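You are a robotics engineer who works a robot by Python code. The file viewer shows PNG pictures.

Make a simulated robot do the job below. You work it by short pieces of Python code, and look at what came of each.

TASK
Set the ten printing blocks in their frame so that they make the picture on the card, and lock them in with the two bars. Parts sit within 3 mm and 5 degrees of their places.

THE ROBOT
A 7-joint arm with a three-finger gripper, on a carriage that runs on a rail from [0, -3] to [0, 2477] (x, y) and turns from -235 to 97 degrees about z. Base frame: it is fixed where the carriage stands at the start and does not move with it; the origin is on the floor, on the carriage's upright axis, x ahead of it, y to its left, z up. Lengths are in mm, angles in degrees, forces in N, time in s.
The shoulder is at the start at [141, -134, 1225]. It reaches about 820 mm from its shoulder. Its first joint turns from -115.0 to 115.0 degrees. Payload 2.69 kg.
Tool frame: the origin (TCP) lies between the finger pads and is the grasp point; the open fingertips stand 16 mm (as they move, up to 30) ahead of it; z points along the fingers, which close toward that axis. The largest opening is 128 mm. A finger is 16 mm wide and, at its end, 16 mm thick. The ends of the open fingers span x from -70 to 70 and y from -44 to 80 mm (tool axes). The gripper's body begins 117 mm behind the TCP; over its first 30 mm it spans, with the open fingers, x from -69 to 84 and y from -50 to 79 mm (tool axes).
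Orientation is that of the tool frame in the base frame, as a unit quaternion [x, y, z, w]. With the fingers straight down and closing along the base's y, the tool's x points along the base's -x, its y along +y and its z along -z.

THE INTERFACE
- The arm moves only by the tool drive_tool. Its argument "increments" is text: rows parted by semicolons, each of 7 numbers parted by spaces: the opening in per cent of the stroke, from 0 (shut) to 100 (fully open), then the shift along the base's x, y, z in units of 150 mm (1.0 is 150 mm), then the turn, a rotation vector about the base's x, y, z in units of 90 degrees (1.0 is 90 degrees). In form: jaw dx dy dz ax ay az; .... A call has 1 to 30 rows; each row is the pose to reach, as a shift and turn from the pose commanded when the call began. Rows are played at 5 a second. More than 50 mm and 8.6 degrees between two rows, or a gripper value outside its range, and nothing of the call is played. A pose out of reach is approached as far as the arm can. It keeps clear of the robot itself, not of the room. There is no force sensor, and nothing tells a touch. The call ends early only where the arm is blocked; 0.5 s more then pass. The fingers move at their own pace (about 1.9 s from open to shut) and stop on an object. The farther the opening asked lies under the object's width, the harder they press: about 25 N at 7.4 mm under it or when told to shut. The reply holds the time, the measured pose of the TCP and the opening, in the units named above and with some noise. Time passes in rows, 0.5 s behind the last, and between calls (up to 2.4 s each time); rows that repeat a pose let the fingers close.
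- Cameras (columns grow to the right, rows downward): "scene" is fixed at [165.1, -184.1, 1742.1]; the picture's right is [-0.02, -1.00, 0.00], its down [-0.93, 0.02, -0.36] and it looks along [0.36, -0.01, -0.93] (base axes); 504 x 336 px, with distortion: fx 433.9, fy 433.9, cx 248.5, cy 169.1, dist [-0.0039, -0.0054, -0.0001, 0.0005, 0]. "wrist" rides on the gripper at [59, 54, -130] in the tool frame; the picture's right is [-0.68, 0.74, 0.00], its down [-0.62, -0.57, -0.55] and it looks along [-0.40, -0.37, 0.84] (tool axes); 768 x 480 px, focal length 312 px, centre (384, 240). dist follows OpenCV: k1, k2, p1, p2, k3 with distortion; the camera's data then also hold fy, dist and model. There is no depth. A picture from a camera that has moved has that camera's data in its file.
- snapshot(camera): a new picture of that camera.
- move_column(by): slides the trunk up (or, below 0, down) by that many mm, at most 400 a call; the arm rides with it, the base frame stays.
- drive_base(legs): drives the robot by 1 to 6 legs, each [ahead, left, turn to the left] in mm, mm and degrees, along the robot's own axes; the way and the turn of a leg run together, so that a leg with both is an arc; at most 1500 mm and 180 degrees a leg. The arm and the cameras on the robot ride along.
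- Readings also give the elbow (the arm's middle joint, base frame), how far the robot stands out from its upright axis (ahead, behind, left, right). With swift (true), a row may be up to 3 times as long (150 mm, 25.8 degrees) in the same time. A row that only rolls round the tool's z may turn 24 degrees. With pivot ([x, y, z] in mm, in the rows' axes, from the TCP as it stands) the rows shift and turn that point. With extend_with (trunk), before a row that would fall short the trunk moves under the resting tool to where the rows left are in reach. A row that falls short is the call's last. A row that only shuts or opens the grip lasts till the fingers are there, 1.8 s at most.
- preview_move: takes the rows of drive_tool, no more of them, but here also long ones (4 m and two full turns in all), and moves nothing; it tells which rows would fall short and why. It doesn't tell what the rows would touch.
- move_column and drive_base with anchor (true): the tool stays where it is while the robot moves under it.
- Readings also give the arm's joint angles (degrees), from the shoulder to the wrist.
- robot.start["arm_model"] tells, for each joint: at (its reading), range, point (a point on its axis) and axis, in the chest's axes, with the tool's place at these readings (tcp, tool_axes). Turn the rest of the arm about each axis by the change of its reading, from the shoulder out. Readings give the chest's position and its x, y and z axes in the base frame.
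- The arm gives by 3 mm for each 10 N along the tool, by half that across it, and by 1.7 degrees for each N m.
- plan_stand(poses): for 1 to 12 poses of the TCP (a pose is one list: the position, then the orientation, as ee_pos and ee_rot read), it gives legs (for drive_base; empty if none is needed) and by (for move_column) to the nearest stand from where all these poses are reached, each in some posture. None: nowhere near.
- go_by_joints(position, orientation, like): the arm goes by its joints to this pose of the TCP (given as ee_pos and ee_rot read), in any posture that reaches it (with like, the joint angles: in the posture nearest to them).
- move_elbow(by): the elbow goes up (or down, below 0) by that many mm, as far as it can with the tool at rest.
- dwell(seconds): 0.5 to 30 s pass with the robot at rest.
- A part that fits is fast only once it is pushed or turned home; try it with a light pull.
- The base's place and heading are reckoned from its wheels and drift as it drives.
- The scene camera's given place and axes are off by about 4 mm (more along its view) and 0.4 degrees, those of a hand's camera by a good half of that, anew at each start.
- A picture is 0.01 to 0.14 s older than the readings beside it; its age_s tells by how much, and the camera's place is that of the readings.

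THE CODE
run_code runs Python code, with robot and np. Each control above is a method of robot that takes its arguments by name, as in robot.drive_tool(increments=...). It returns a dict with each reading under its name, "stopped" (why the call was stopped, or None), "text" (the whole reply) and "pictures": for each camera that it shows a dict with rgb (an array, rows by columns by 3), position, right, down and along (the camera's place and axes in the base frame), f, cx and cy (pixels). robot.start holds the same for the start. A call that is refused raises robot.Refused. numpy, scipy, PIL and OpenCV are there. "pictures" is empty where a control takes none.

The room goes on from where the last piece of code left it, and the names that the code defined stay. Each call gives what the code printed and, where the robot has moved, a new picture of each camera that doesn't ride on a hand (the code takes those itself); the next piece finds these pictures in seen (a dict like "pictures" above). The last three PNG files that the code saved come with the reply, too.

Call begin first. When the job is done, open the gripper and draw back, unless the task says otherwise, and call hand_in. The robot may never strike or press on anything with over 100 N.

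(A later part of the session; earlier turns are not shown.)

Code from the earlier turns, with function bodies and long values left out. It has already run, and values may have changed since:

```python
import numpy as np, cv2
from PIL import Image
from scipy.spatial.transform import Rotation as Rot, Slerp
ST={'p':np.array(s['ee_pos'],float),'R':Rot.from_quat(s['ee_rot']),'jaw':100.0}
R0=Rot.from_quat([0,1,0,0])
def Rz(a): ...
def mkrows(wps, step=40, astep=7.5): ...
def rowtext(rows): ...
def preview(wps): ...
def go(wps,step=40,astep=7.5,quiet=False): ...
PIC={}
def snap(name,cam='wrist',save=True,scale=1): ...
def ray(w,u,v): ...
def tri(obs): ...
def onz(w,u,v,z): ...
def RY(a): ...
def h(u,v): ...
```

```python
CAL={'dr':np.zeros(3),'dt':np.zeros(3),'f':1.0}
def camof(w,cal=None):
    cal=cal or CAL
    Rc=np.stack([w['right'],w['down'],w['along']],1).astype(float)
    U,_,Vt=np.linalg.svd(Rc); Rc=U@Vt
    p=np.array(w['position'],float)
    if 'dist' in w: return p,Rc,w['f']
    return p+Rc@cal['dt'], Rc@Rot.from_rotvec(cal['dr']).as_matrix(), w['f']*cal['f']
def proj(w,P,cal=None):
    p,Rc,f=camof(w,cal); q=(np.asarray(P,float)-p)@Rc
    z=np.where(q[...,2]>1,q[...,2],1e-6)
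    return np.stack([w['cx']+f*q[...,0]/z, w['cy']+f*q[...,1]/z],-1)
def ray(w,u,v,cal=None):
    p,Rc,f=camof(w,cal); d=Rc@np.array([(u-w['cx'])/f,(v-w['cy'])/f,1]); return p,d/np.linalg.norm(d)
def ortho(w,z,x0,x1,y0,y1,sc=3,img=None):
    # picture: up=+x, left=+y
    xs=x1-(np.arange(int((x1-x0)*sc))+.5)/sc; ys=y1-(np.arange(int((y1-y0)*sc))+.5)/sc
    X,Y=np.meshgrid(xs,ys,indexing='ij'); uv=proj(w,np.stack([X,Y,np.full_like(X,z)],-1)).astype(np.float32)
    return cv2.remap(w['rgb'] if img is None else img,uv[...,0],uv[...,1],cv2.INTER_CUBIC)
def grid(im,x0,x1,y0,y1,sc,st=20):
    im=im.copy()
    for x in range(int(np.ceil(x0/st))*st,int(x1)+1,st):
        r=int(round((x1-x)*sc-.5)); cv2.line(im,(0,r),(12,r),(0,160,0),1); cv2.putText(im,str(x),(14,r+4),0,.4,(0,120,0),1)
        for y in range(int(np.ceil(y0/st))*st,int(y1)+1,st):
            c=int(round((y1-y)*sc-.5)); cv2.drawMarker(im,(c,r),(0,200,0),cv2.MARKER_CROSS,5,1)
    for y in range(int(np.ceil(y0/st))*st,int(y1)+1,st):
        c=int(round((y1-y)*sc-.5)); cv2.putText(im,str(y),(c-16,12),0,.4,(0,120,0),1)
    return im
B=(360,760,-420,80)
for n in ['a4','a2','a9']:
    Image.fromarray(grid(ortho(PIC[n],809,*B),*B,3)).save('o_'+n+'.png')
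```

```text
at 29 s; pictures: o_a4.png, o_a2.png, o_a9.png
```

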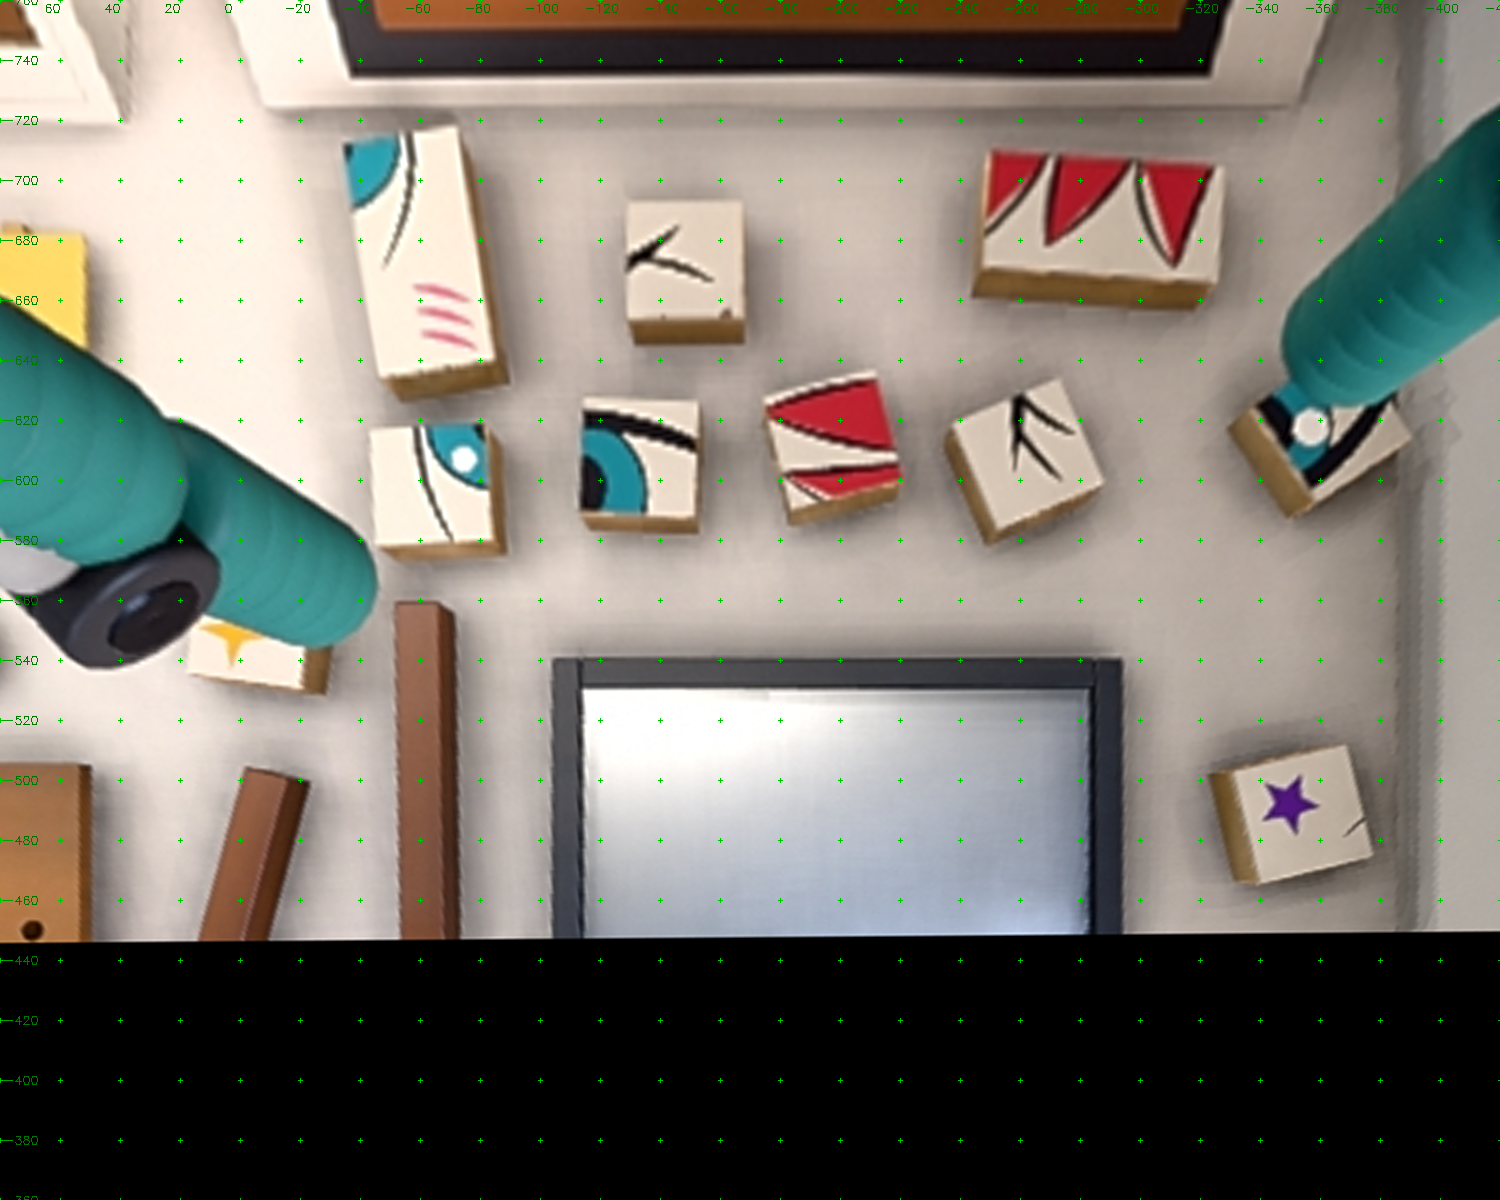

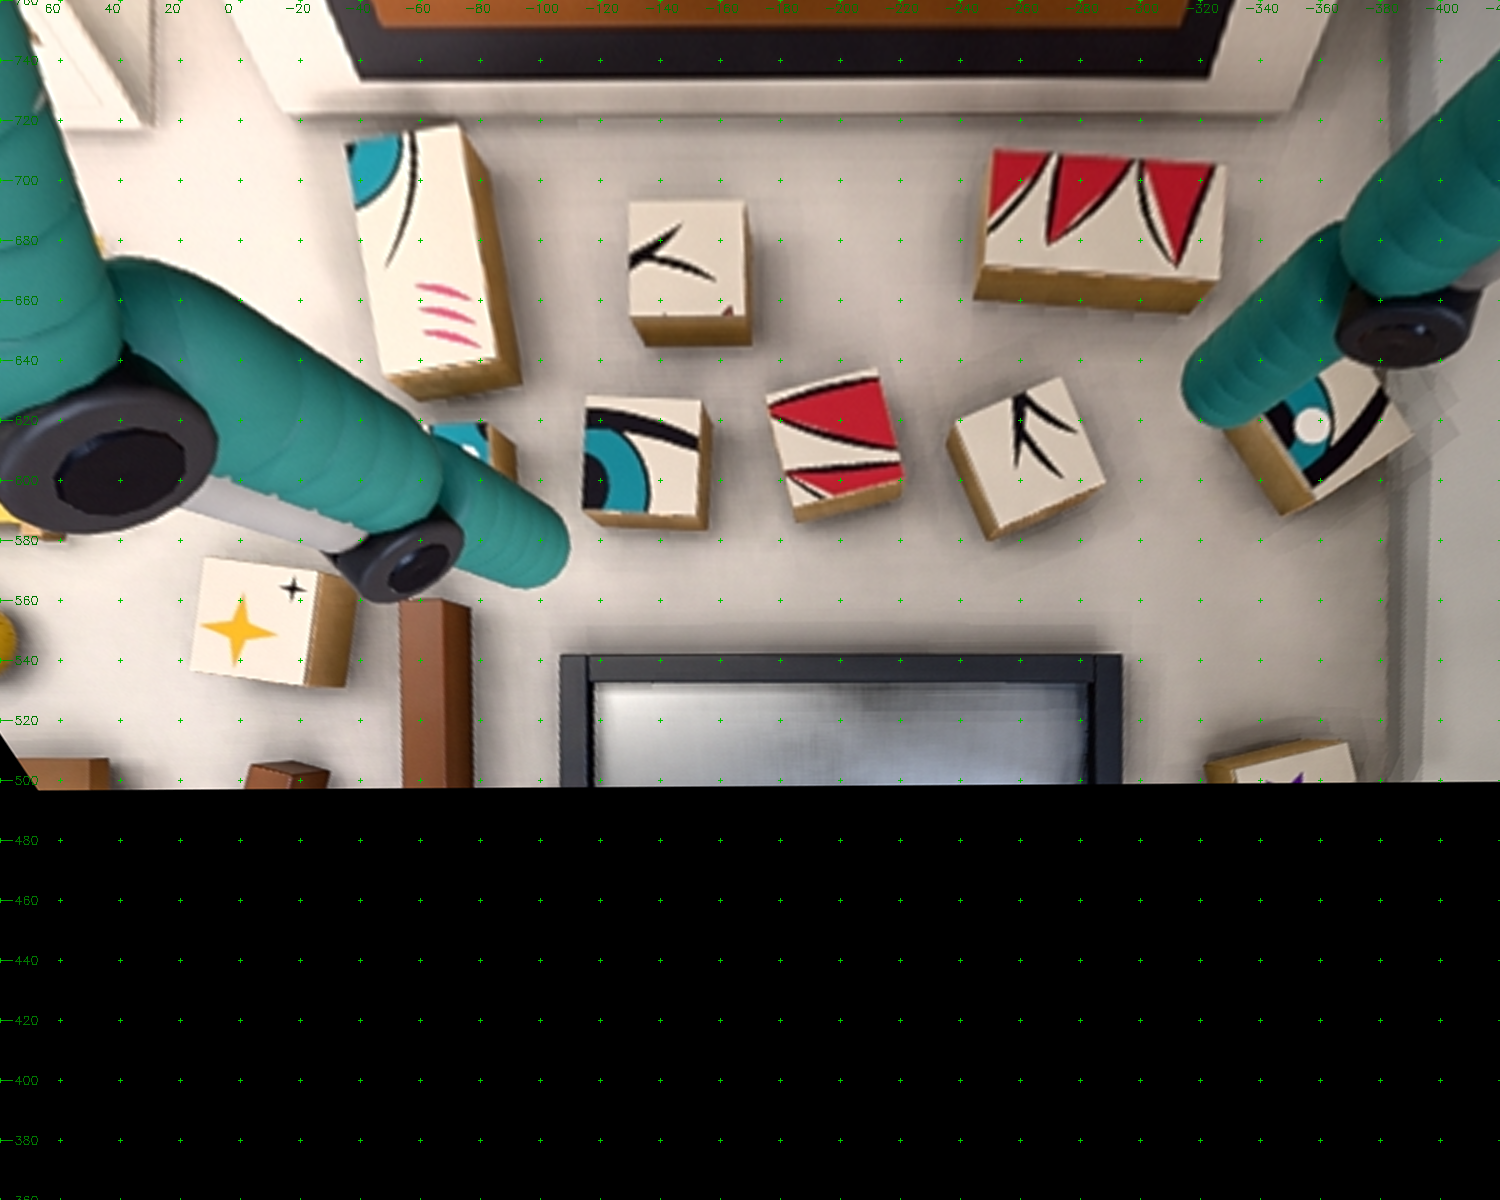

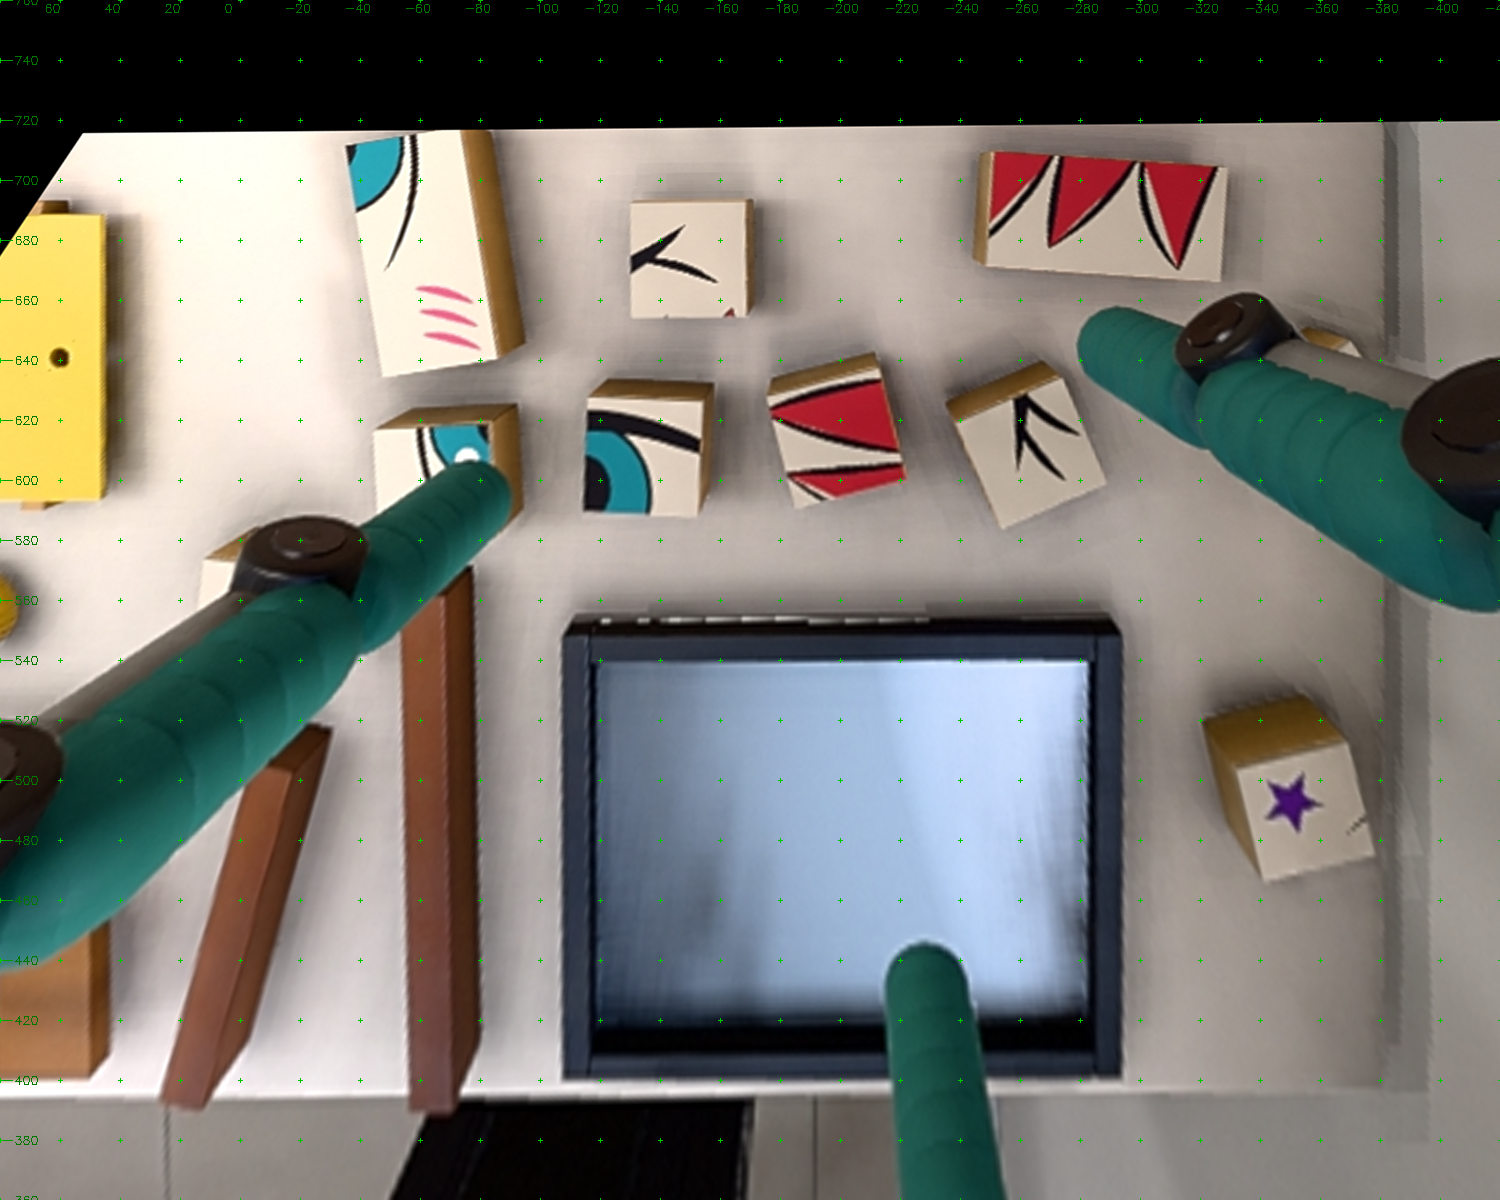

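```python
from scipy.optimize import least_squares
names=['a%d'%i for i in range(1,15)]+['w1']
# finger mask (open), drawn generously in pixel coords
FM=np.zeros((480,768),np.uint8)
for poly in [[(25,480),(35,295),(48,245),(115,235),(160,180),(205,178),(240,158),(268,178),(225,235),(145,312),(170,480)],
             [(392,480),(392,305),(410,298),(432,305),(458,480)],
             [(590,480),(618,230),(530,175),(483,128),(505,95),(585,88),(640,125),(710,122),(752,190),(768,300),(768,480)]]:
    cv2.fillPoly(FM,[np.array(poly,np.int32)],255)
OK=255-FM; OK[:3]=0;OK[-3:]=0;OK[:,:3]=0;OK[:,-3:]=0
PT={'pinkA':(697,-57),'pinkB':(657,-64),'lashL':(674,-149),'redA':(690,-269),'redB':(688,-307),'eyeLR':(598,-65),'eyeUR':(608,-134),'red1':(613,-198),'lashR':(609,-262),'eyeUL':(620,-364),'pstar':(489,-353),'ystar':(553,-5)}
def gray(a): return cv2.cvtColor(a,cv2.COLOR_RGB2GRAY).astype(np.float32)
def match_all(PT,Z,half=14,srch=4,sc=5):
    obs=[]
    for k,(x,y) in PT.items():
        z=Z[k]; vis=[]
        for n in names:
            b=(x-half-srch,x+half+srch,y-half-srch,y+half+srch)
            m=ortho(PIC[n],z,*b,sc,img=OK)
            if m.min()>200:
                uv=proj(PIC[n],[[x,y,z],[x+1,y,z],[x,y+1,z]]); a=uv[1]-uv[0]; c=uv[2]-uv[0]
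                vis.append((np.linalg.svd(np.stack([a,c]))[1][1],n,gray(ortho(PIC[n],z,*b,sc))))
        if len(vis)<2: print('few',k); continue
        vis.sort(key=lambda t:-t[0]); ref=vis[min(1,len(vis)-1)][2][srch*sc:-srch*sc,srch*sc:-srch*sc]
        for q,n,g in vis:
            c=cv2.matchTemplate(g,ref,cv2.TM_CCOEFF_NORMED); i,j=np.unravel_index(c.argmax(),c.shape)
            if c.max()<.8 or i in(0,c.shape[0]-1) or j in (0,c.shape[1]-1): continue
            di=.5*(c[i-1,j]-c[i+1,j])/(c[i-1,j]-2*c[i,j]+c[i+1,j]); dj=.5*(c[i,j-1]-c[i,j+1])/(c[i,j-1]-2*c[i,j]+c[i,j+1])
            P=[x-((i+di)/sc-srch),y-((j+dj)/sc-srch),z]
            obs.append((k,n,proj(PIC[n],P)))
    return obs
Z={k:809 for k in PT}
obs=match_all(PT,Z); print(len(obs))
keys=list(PT)
def ba(obs,usef=False,perview=True):
    vn=sorted({n for k,n,uv in obs})
    def un(v):
        cal={'dr':v[:3]/1000,'dt':v[3:6],'f':1+v[6]/1000}
        return cal,v[7:7+3*len(keys)].reshape(-1,3),v[7+3*len(keys):].reshape(-1,6)
    def res(v):
        cal,P,E=un(v); r=[]
        for k,n,uv in obs:
            e=E[vn.index(n)]
            c={'dr':cal['dr']+e[:3]/1000,'dt':cal['dt']+e[3:],'f':cal['f']}
            r+=list((proj(PIC[n],P[keys.index(k)],c)-uv)/.2)
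        r+=list(v[:3]/5)+list(v[3:6]/2.5)+[v[6]/(3 if usef else .01)]
        r+=list((E/np.array([.8,.8,.8,.25,.25,.25])).ravel())
        return np.array(r)
    v0=np.concatenate([np.zeros(7),np.array([[*PT[k],Z[k]] for k in keys],float).ravel(),np.zeros(6*len(vn))])
    o=least_squares(res,v0,loss='soft_l1')
    cal,P,E=un(o.x); r=o.fun[:2*len(obs)]*.2
    cov=np.linalg.inv(o.jac.T@o.jac)
    print('rms px',r.std().round(3),'cal',o.x[:7].round(2),'sd',np.sqrt(np.diag(cov))[:7].round(2)); print('E sd',E.std(0).round(2))
    return cal,P
cal,P=ba(obs); print(dict(zip(keys,P.round(1).tolist())))
cal2,P2=ba(obs,True); print(P2[:,2].round(1))
```

```text
101
rms px 0.121 cal [-0.1   1.89 -1.31 -0.91  0.14 -0.47  0.  ] sd [0.81 1.14 1.65 0.27 1.4  2.14 0.01]
E sd [1.09 0.72 0.3  0.39 0.44 0.31]
{'pinkA': [698.4, -55.5, 808.7], 'pinkB': [658.2, -63.5, 808.6], 'lashL': [673.2, -147.2, 808.5], 'redA': [691.2, -270.0, 808.4], 'redB': [689.3, -308.1, 808.4], 'eyeLR': [598.9, -64.7, 808.5], 'eyeUR': [607.9, -135.1, 808.4], 'red1': [613.8, -198.9, 808.3], 'lashR': [609.8, -261.9, 808.3], 'eyeUL': [619.6, -363.5, 808.1], 'pstar': [489.9, -354.5, 808.2], 'ystar': [552.3, -4.1, 808.4]}
rms px 0.121 cal [-1.03  2.41 -1.63 -1.03 -0.49 -0.77  4.21] sd [0.9  1.17 1.65 0.28 1.47 2.22 1.76]
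E sd [1.01 0.64 0.34 0.35 0.43 0.27]
[808.4 808.2 808.1 807.9 807.9 808.1 808.1 807.9 807.9 807.7 807.8 808.1]
at 29 s; pictures: none, as the robot has not moved
```

```python
CAL.update(cal)
from scipy.ndimage import map_coordinates
def corners(x,y,a,L,W,z):
    c,s_=np.cos(np.radians(a)),np.sin(np.radians(a))
    return np.array([[x+c*i*L/2-s_*j*W/2,y+s_*i*L/2+c*j*W/2,z] for i,j in [(1,1),(-1,1),(-1,-1),(1,-1)]])
def box_edges(w,x,y,a,L,W,zt,zb,bottom=True,vert=True):
    T=corners(x,y,a,L,W,zt);Bm=corners(x,y,a,L,W,zb);p=camof(w)[0];E=[]
    vis=[]
    for i in range(4):
        j=(i+1)%4; E.append(('t%d'%i,T[i],T[j]))
        n=(T[i]+T[j])/2-[x,y,zt]; vis.append(n@(p-(T[i]+T[j])/2)/np.linalg.norm(n))
    for i in range(4):
        j=(i+1)%4
        if vis[i]>25 and bottom: E.append(('b%d'%i,Bm[i],Bm[j]))
        if vert and (vis[i]>25 or vis[i-1]>25): E.append(('v%d'%i,T[i],Bm[i]))
    return E
def crop_overlay(w,edges,sc=5,pad=15,col=(0,255,0),size=None):
    uv=np.array([proj(w,e[k]) for e in edges for k in (1,2)])
    u0,v0=np.maximum(np.floor(uv.min(0)-pad),0).astype(int); u1,v1=np.minimum(np.ceil(uv.max(0)+pad),[w['rgb'].shape[1],w['rgb'].shape[0]]).astype(int)
    if size: sc=min(size[0]/(u1-u0),size[1]/(v1-v0))
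    im=cv2.resize(w['rgb'][v0:v1,u0:u1],None,fx=sc,fy=sc,interpolation=cv2.INTER_CUBIC)
    for e in edges:
        a,b=[((proj(w,e[k])-[u0,v0]+.5)*sc-.5) for k in (1,2)]
        n=max(2,int(np.linalg.norm(a-b)/7))
        for f in np.linspace(0,1,n): cv2.circle(im,tuple(np.round((a+(b-a)*f)).astype(int).tolist()),1,col,-1)
    return im
def sheet(ims,name,ncol=3):
    H=max(i.shape[0] for i in ims);W=max(i.shape[1] for i in ims);nr=-(-len(ims)//ncol)
    o=np.full((H*nr,W*ncol,3),40,np.uint8)
    for k,i in enumerate(ims): o[k//ncol*H:k//ncol*H+i.shape[0],k%ncol*W:k%ncol*W+i.shape[1]]=i
    Image.fromarray(o).save(name+'.png')
def find_edge(w,A,Bp,rng=2.0,mask=None,trim=.15,seg=10):
    # returns list of (frac, pixel) of the strongest colour edge near the projected segment
    a,b=proj(w,A),proj(w,Bp); L=np.linalg.norm(b-a)
    if L<6 or L>3000: return []
    t=(b-a)/L; n=np.array([-t[1],t[0]]); out=[]
    if 'lab' not in w: w['lab']=w['rgb'].astype(np.float32)
    ns=max(1,int(L*(1-2*trim)/seg)); offs=np.arange(-rng-.75,rng+.76,.25)
    for k in range(ns):
        fs=trim+(1-2*trim)*(k+np.linspace(0,1,9))/ns
        pts=a+fs[:,None]*(b-a); g=pts[:,None,:]+offs[None,:,None]*n
        if g[...,0].min()<2 or g[...,1].min()<2 or g[...,0].max()>w['rgb'].shape[1]-3 or g[...,1].max()>w['rgb'].shape[0]-3: continue
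        if mask is not None and mask[g[...,1].astype(int),g[...,0].astype(int)].min()==0: continue
        pr=np.stack([map_coordinates(w['lab'][...,c],[g[...,1],g[...,0]],order=1) for c in range(3)],-1)
        d=np.linalg.norm(pr[:,4:]-pr[:,:-4],axis=-1); d=np.median(d,0); oo=offs[2:-2]
        i=d.argmax()
        if i==0 or i==len(d)-1 or d[i]<12: continue
        ww=np.maximum(d-.6*d[i],0)*(abs(oo-oo[i])<1.1); o=(ww*oo).sum()/ww.sum()
        out.append(pts.mean(0)+o*n)
    return out
def fit_model(edgefn,v0,free,views,rngs=(3,2,1.5),prior=None,verbose=True,seg=10):
    v=np.array(v0,float); free=list(free)
    for rng in rngs:
        M=[]
        for n in views:
            w=PIC[n]
            for e in edgefn(w,v):
                for q in find_edge(w,e[1],e[2],rng,w.get('mask',OK),seg=seg): M.append((n,e[0],q))
        if len(M)<len(free)+1: print('too few edges'); return v
        def res(u):
            vv=v.copy(); vv[free]=u; r=[]; cache={}
            for n,en,q in M:
                if n not in cache: cache[n]={e[0]:(proj(PIC[n],e[1]),proj(PIC[n],e[2])) for e in edgefn(PIC[n],vv)}
                if en not in cache[n]: r.append(0); continue
                a,b=cache[n][en]; t=(b-a)/np.linalg.norm(b-a); r.append((q-a)@[-t[1],t[0]])
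            return np.concatenate([r,(u-np.array(v0)[free])*.02])
        o=least_squares(res,v[free],loss='cauchy',f_scale=.4); v[free]=o.x
    if verbose: print(v.round(2).tolist(),'n',len(M),'med',np.median(abs(o.fun[:len(M)])).round(2))
    return v
def boxfn(w,v): return box_edges(w,*v)
init={'pink':(676,-60.5,11,78,38.5),'lashL':(674,-149,0,38.5,38.5),'red2':(688.5,-289,-3,38.5,78),'eyeLR':(598.5,-64.5,2,38.5,38.5),'eyeUR':(608,-134,-3,38.5,38.5),'red1':(614,-198.5,15,38.5,38.5),'lashR':(609.5,-262.5,24,38.5,38.5),'eyeUL':(620,-363.5,36,38.5,38.5),'pstar':(489,-354.5,15,38.5,38.5),'ystar':(553,-4.5,-7,38.5,38.5)}
BL={}
for k,v in init.items():
    print(k,end=' '); BL[k]=fit_model(boxfn,[*v,808.4,784],range(7),names[:-1])
sheet([crop_overlay(PIC[n],boxfn(PIC[n],BL[k]),size=(500,450)) for k,n in [('pink','a9'),('ystar','a2'),('pstar','a9'),('eyeUL','a3'),('lashR','a12'),('red2','a6')]],'ov')
```

```text
pink [674.88, -60.67, 9.65, 77.91, 38.29, 810.1, 786.38] n 202 med 0.42
lashL [673.28, -148.96, 1.04, 38.41, 38.4, 809.72, 786.51] n 139 med 0.31
red2 [688.08, -288.31, -3.82, 38.39, 78.35, 809.44, 785.72] n 218 med 0.32
eyeLR [598.23, -64.88, 3.55, 38.71, 38.39, 809.85, 785.82] n 131 med 0.34
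eyeUR [607.72, -134.07, -2.4, 38.17, 38.38, 809.69, 785.37] n 189 med 0.41
red1 [614.3, -198.53, 14.27, 36.87, 38.43, 807.63, 783.18] n 164 med 0.39
lashR [609.39, -263.3, 23.3, 38.29, 38.53, 809.08, 785.38] n 167 med 0.39
eyeUL [620.7, -366.23, 33.29, 37.95, 37.5, 807.83, 783.12] n 95 med 0.34
pstar [489.77, -354.92, 13.68, 38.48, 38.22, 809.94, 785.6] n 136 med 0.47
ystar [552.67, -4.23, -7.54, 38.68, 37.66, 808.63, 784.69] n 124 med 0.42
at 29 s; pictures: ov.png
```

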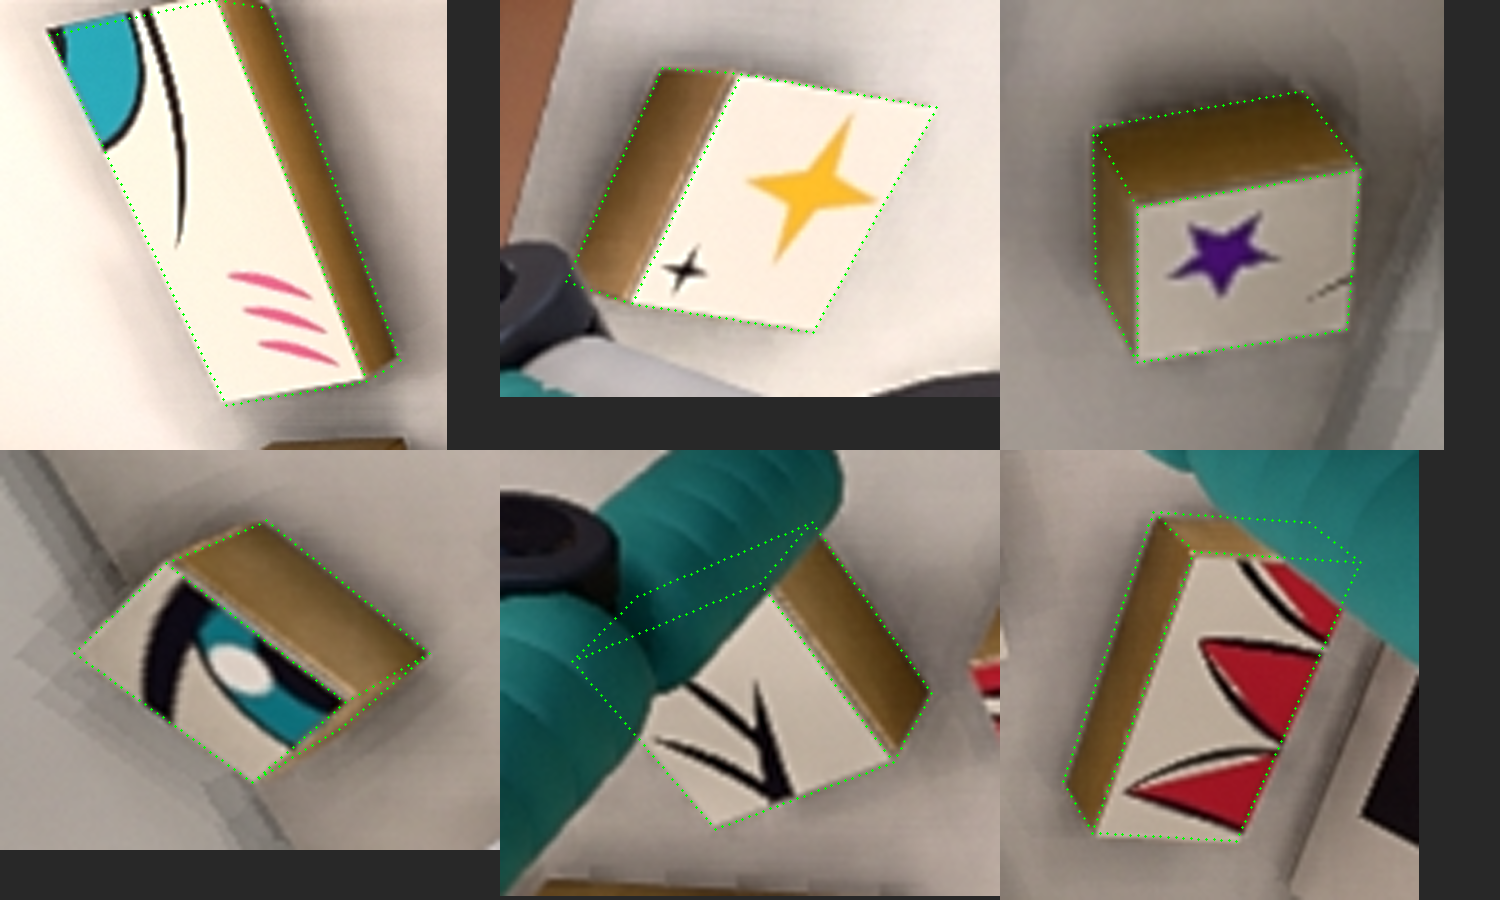

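```python
def framefn(w,v):
    x,y,a,L,W,zt,Li,Wi,zf=v
    E=box_edges(w,x,y,a,L,W,zt,785,bottom=False,vert=False)
    T=corners(x,y,a,Li,Wi,zt);F=corners(x,y,a,Li,Wi,zf);p=camof(w)[0]
    for i in range(4):
        j=(i+1)%4; n=[x,y,zt]-(T[i]+T[j])/2; d=n@(p-(T[i]+T[j])/2)/np.linalg.norm(n)
        if d<0 or d>70: E.append(('i%d'%i,T[i],T[j]))
    return E
FR=fit_model(framefn,[465,-200,0,156,196,797.5,136,176,787],range(8),names[:-1],seg=20)
BL['long']=fit_model(boxfn,[473,-59.5,0,175,15,808,785],range(7),names[:-1],seg=20)
BL['short']=fit_model(boxfn,[447,5,-14,118,15,808,785],range(7),names[:-1],rngs=(5,3,2,1.5),seg=20)
sheet([crop_overlay(PIC[n],framefn(PIC[n],FR),size=(750,600)) for n in ['a1','a14','a8','a9']],'ov',2)
sheet([crop_overlay(PIC[n],boxfn(PIC[n],BL[k]),size=(500,600)) for k,n in [('long','a14'),('long','a9'),('long','a8'),('short','a14'),('short','a9'),('short','a10')]],'ov2')
```

```text
[465.28, -200.86, 0.09, 154.39, 194.66, 799.15, 136.46, 176.28, 787.0] n 356 med 0.47
[472.88, -61.43, 1.44, 174.2, 14.7, 807.61, 786.33] n 157 med 0.44
[446.09, 6.98, -14.7, 117.67, 14.89, 806.29, 785.38] n 81 med 0.33
at 29 s; pictures: ov.png, ov2.png
```

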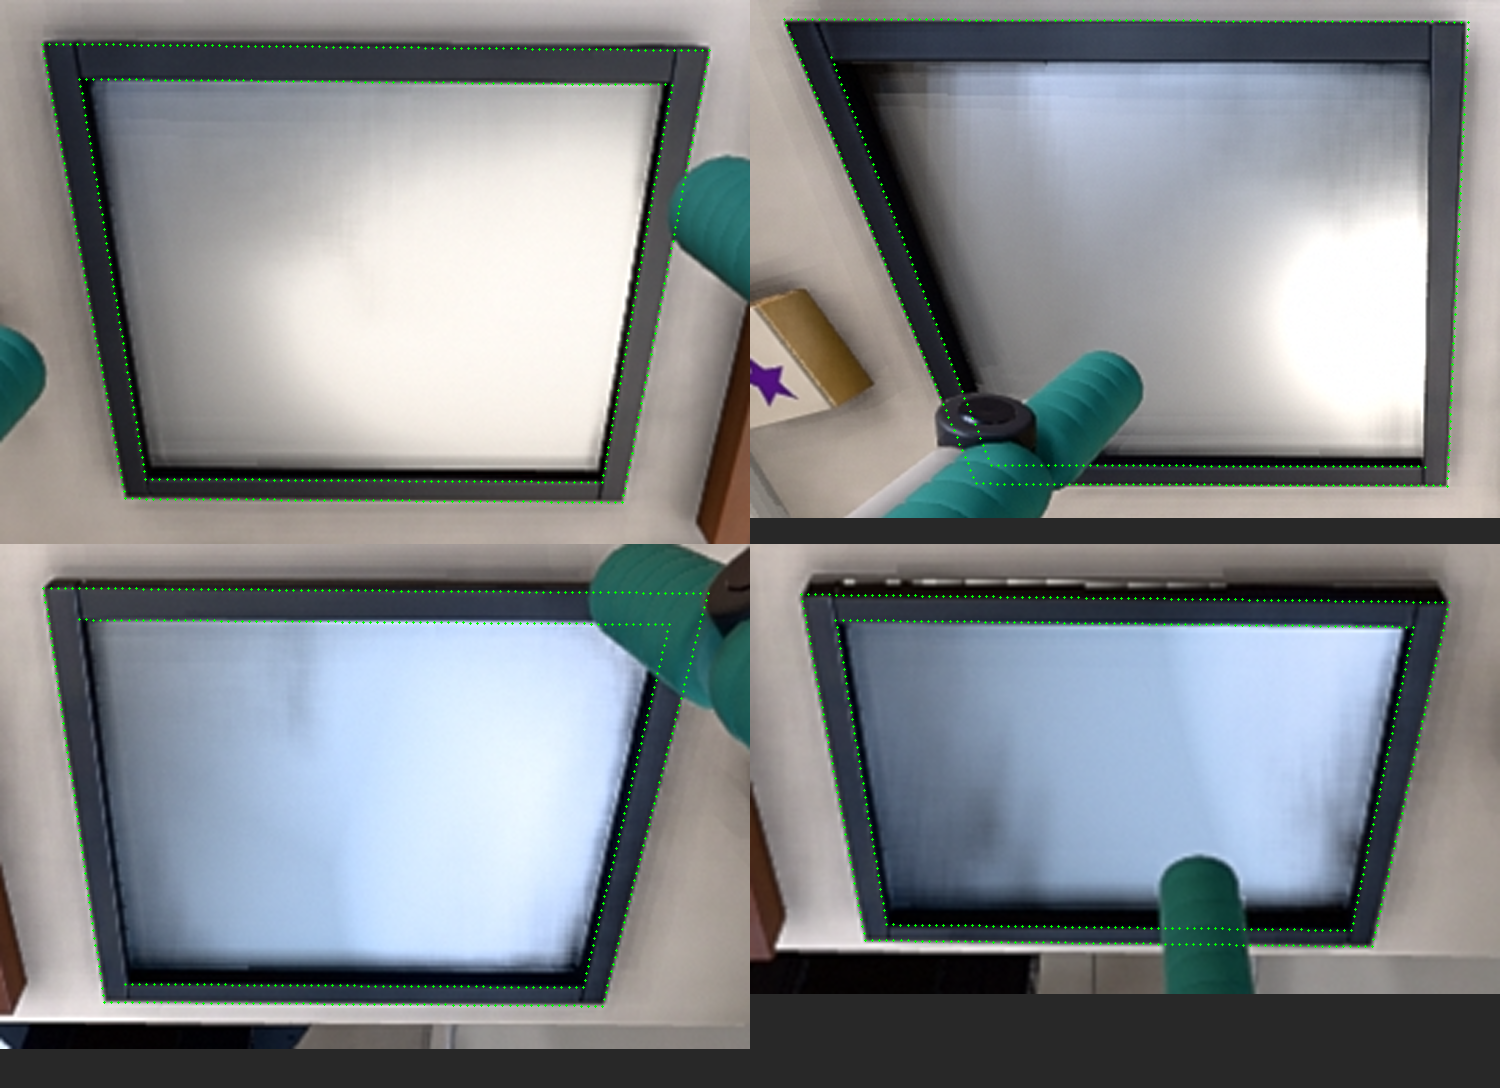

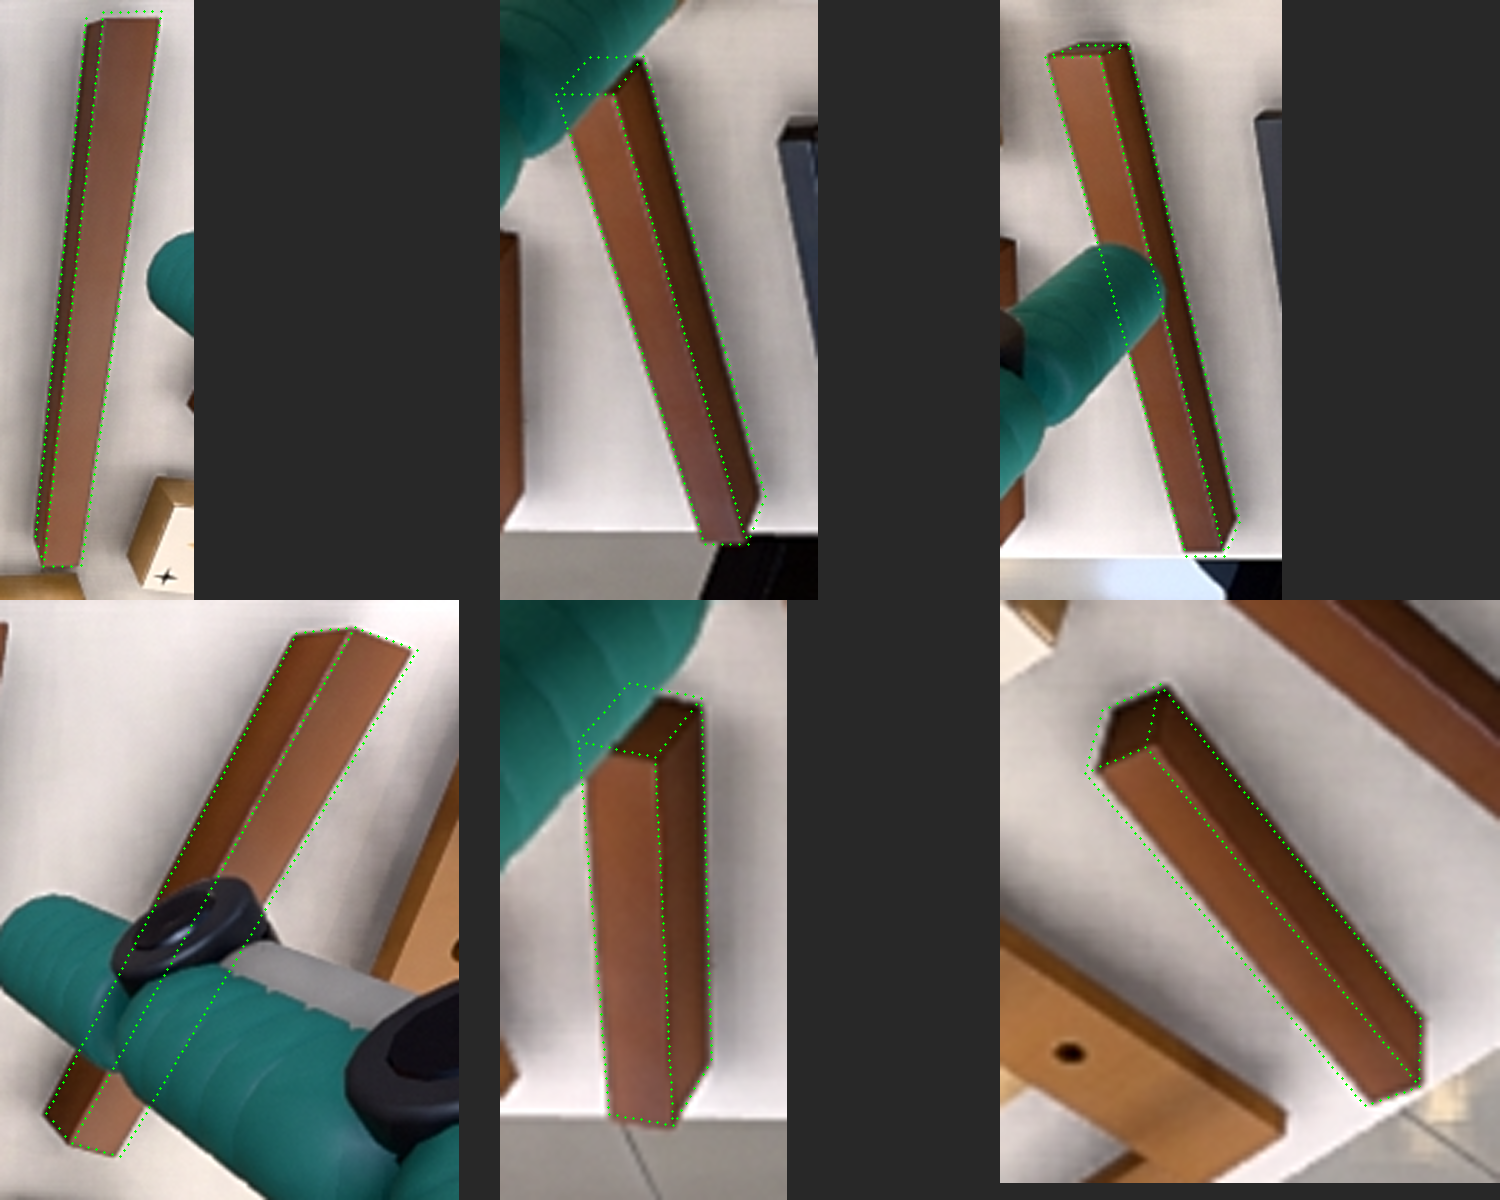

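```python
go([([470,-200,930],RY(43),100)])
ims=[]
for j in [100,70,50,36,20,0]:
    r=go([(ST['p'],ST['R'],j),(ST['p'],ST['R'],j)])
    w=snap('f%d'%j,save=False); ims.append(w['rgb'])
sheet(ims,'fing',2)
```

```text
t 30.4 pos [471.6, -200.2, 929.9] err [ 1.6 -0.2 -0.1] rerr [-0.26  0.02 -0.18] gap 128.0 J [-9.2, 50.5, 45.8, 114.9, -5.9, 22.2, -89.6]
t 30.9 pos [471.2, -200.7, 929.8] err [ 1.2 -0.7 -0.2] rerr [-0.26  0.02 -0.18] gap 128.0 J [-9.2, 50.6, 45.8, 114.9, -6.0, 22.1, -89.5]
t 32.1 pos [470.6, -201.5, 931.1] err [ 0.6 -1.5  1.1] rerr [-0.26  0.02 -0.18] gap 90.1 J [-9.2, 50.6, 45.8, 114.9, -6.0, 22.1, -89.5]
t 33.1 pos [470.6, -201.5, 931.1] err [ 0.6 -1.5  1.1] rerr [-0.26  0.02 -0.18] gap 64.1 J [-9.2, 50.6, 45.8, 114.9, -6.0, 22.1, -89.5]
t 34.1 pos [470.6, -201.5, 931.1] err [ 0.6 -1.5  1.1] rerr [-0.26  0.02 -0.18] gap 46.0 J [-9.2, 50.6, 45.8, 114.9, -6.0, 22.1, -89.5]
t 35.1 pos [470.6, -201.5, 931.1] err [ 0.6 -1.5  1.1] rerr [-0.26  0.02 -0.18] gap 25.8 J [-9.2, 50.6, 45.8, 114.9, -6.0, 22.1, -89.5]
t 36.1 pos [470.6, -201.5, 931.1] err [ 0.6 -1.5  1.1] rerr [-0.26  0.02 -0.18] gap 2.3 J [-9.2, 50.6, 45.8, 114.9, -6.0, 22.1, -89.5]
at 36 s; pictures: scene, fing.png
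```

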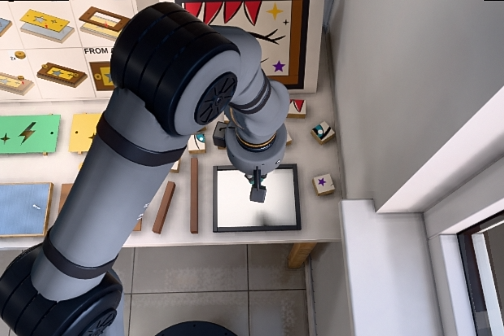

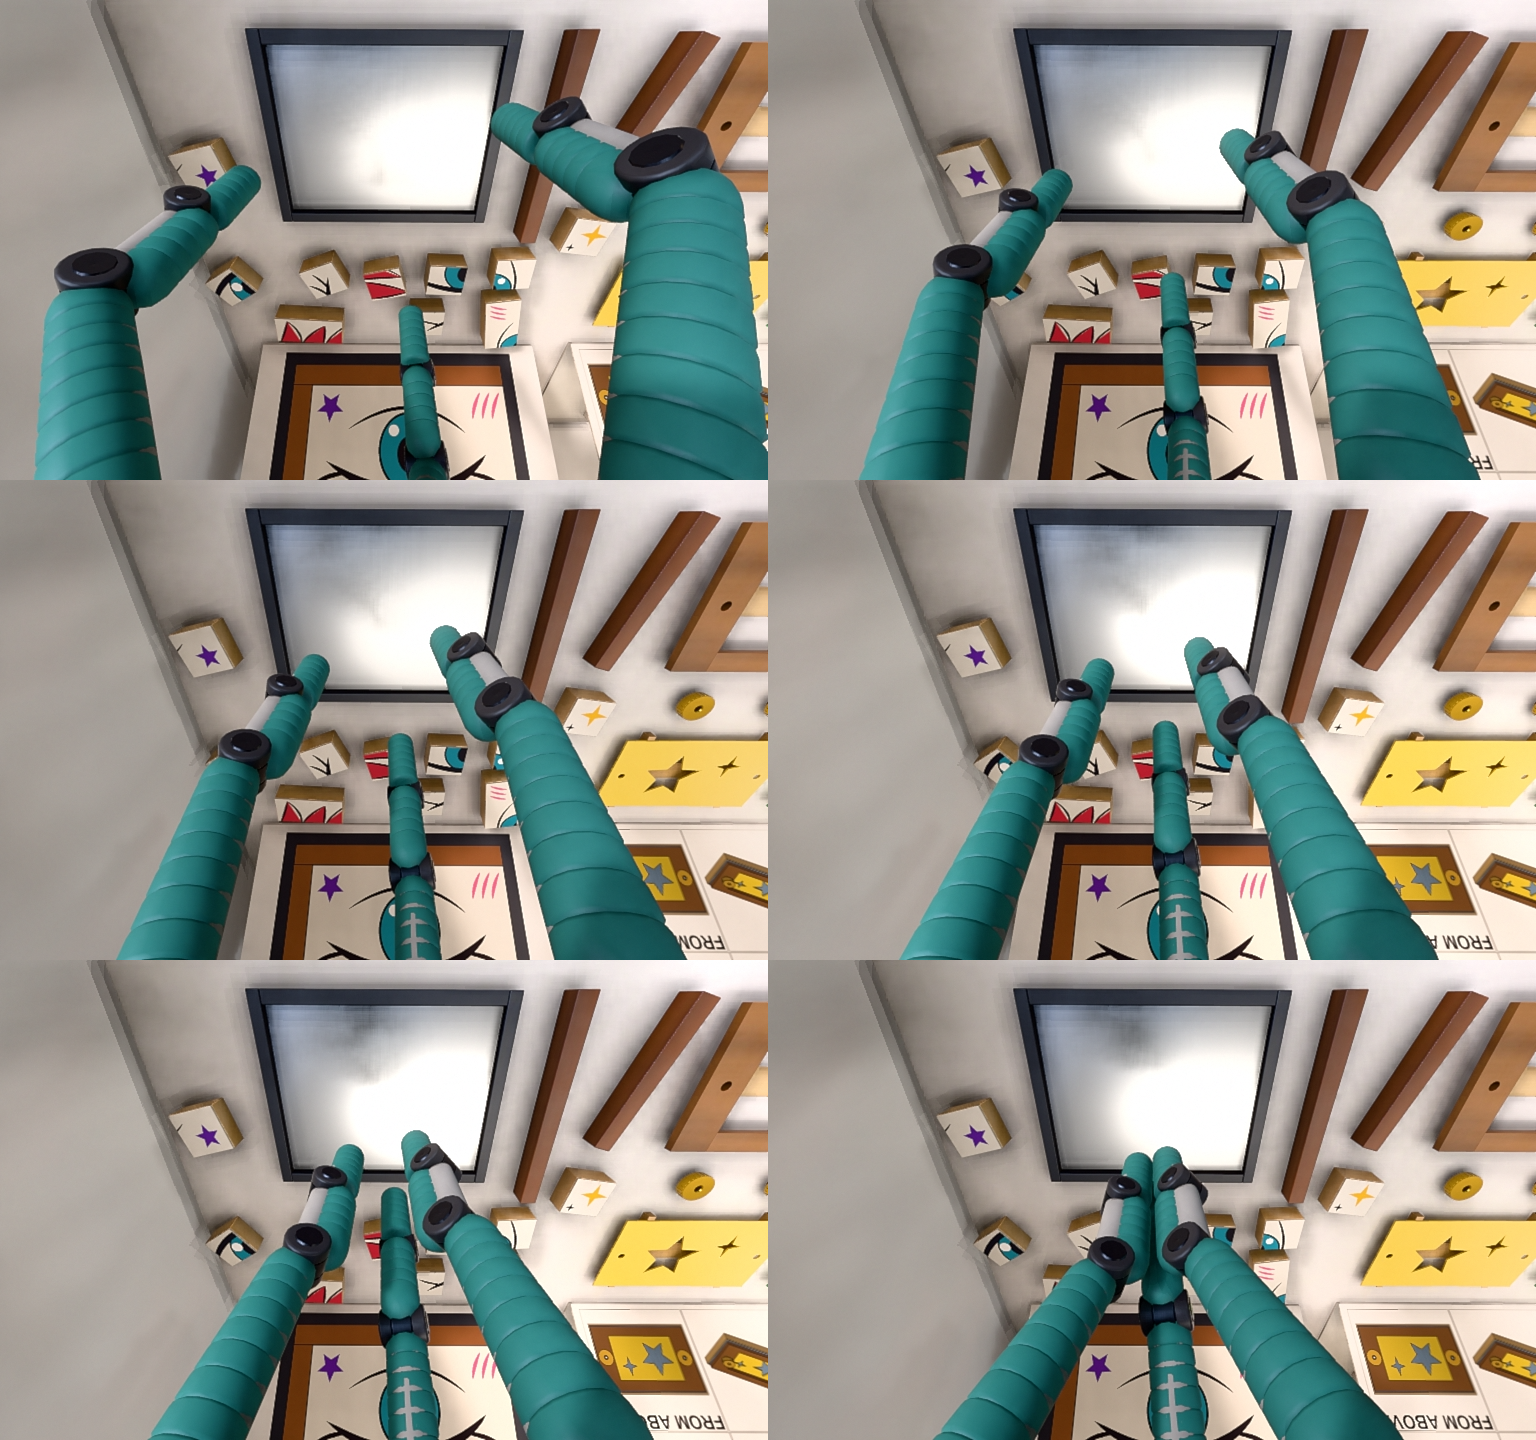

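```python
def toolpose(w): return np.array(w['ee_pos'],float),Rot.from_quat(w['ee_rot'])
# nominal camera in the tool frame, averaged over the views
ps=[];Rs=[]
for n in names+['f70','f50']:
    w=PIC[n];p,R=toolpose(w);c,Rc,f=camof(w); ps.append(R.inv().apply(c-p)); Rs.append((R.inv()*Rot.from_matrix(Rc)).as_quat())
CP=np.mean(ps,0);CR=Rot.from_quat(Rs).mean().as_matrix();print(CP,np.std(ps,0),CR)
def tproj(P): q=(np.asarray(P,float)-CP)@CR; return np.stack([384+311.8*q[...,0]/q[...,2],240+311.8*q[...,1]/q[...,2]],-1)
def tray(uv):
    uv=np.asarray(uv,float); d=np.stack([(uv[...,0]-384)/311.8,(uv[...,1]-240)/311.8,np.ones(uv.shape[:-1])],-1)@CR.T; return d/np.linalg.norm(d,axis=-1,keepdims=True)
def tealmask(rgb):
    a=rgb.astype(float); return ((a[...,1]-a[...,0])/(a[...,1]+a[...,0]+10)>.13)&(a[...,1]>a[...,2]*.93)
def capdist(d,A,Bv):
    # distance of rays from segment A..B
    ts=np.linspace(0,1,61); S=A+ts[:,None]*(Bv-A)-CP
    return np.linalg.norm(np.cross(d[:,None,:],S[None]),axis=-1).min(1)
TIP={}
ims=[]
for j in [100,70,50,36,20,0]:
    w=PIC['f%d'%j]; m=tealmask(w['rgb']).astype(np.uint8); m=cv2.morphologyEx(m,cv2.MORPH_OPEN,np.ones((3,3),np.uint8))
    cs,_=cv2.findContours(m,cv2.RETR_EXTERNAL,cv2.CHAIN_APPROX_NONE); C=np.concatenate(cs)[:,0].astype(float)
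    g=w['finger_gap']; r0=g/2+8; z0={100:8,70:16,50:20,36:21,20:22,0:22}[j]
    def caps(v): return [(np.array([v[0]*np.cos(a)+v[3],v[0]*np.sin(a)+v[4],v[1]]),np.array([v[0]*np.cos(a)+v[3],v[0]*np.sin(a)+v[4],v[1]-25])) for a in np.radians([90,210,330])]
    v=np.array([r0,z0,8,0,0.]); D=tray(C)
    for it,tol in enumerate([4,2,1.2]):
        sel=[]
        for A,Bv in caps(v):
            dd=capdist(D,A,Bv); near=np.linalg.norm(C-tproj(A),axis=1)<311.8*13/np.linalg.norm(A-CP)
            sel.append(np.where(near&(abs(dd-v[2])<tol))[0])
        o=least_squares(lambda v:np.concatenate([capdist(D[s_],*c)-v[2]+.25 for s_,c in zip(sel,caps(v))]+[v[3:]*.3]),v,loss='cauchy',f_scale=.3); v=o.x
    print(j,g,'r-gap/2 %.2f'%(v[0]-g/2),v.round(2),'tip',(v[1]+v[2]).round(2),np.median(abs(o.fun)).round(2)); TIP[j]=v
    im=cv2.resize(w['rgb'],None,fx=4,fy=4,interpolation=cv2.INTER_CUBIC)
    for A,Bv in caps(v):
        n=(A-CP)/np.linalg.norm(A-CP);e1=np.cross(n,[0,0,1]);e1/=np.linalg.norm(e1);e2=np.cross(n,e1)
        for t in np.linspace(0,6.28,40): cv2.circle(im,tuple(((tproj(A+v[2]*(np.cos(t)*e1+np.sin(t)*e2))+.5)*4).astype(int).tolist()),1,(255,0,0),-1)
    ims.append(im[500:1250,1050:1950])
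sheet([ims[2],ims[3],ims[4],ims[5]],'fing',2)
```

```text
[  59.42860555   53.91481827 -131.45048173] [1.16695642 1.29117221 1.12641817] [[-0.67498263 -0.61646687 -0.40542206]
 [ 0.7378326  -0.56486763 -0.36949644]
 [-0.00122748 -0.54853729  0.83612519]]
100 128.0 r-gap/2 -64.00 [   0.   -131.45    0.25   59.43   53.91] tip -131.2 0.0
70 90.1 r-gap/2 -45.05 [   0.   -129.37    0.25   59.43   53.91] tip -129.12 0.0
50 64.1 r-gap/2 -32.05 [   0.   -129.78    0.25   59.43   53.91] tip -129.53 0.0
36 46.0 r-gap/2 -23.00 [  -0.   -128.95    0.25   59.43   53.91] tip -128.7 0.0
20 25.8 r-gap/2 -12.90 [   0.   -131.45    0.25   59.43   53.91] tip -131.2 0.0
0 2.3 r-gap/2 -1.15 [  -0.   -131.03    0.25   59.43   53.91] tip -130.78 0.0
at 36 s; pictures: fing.png
```

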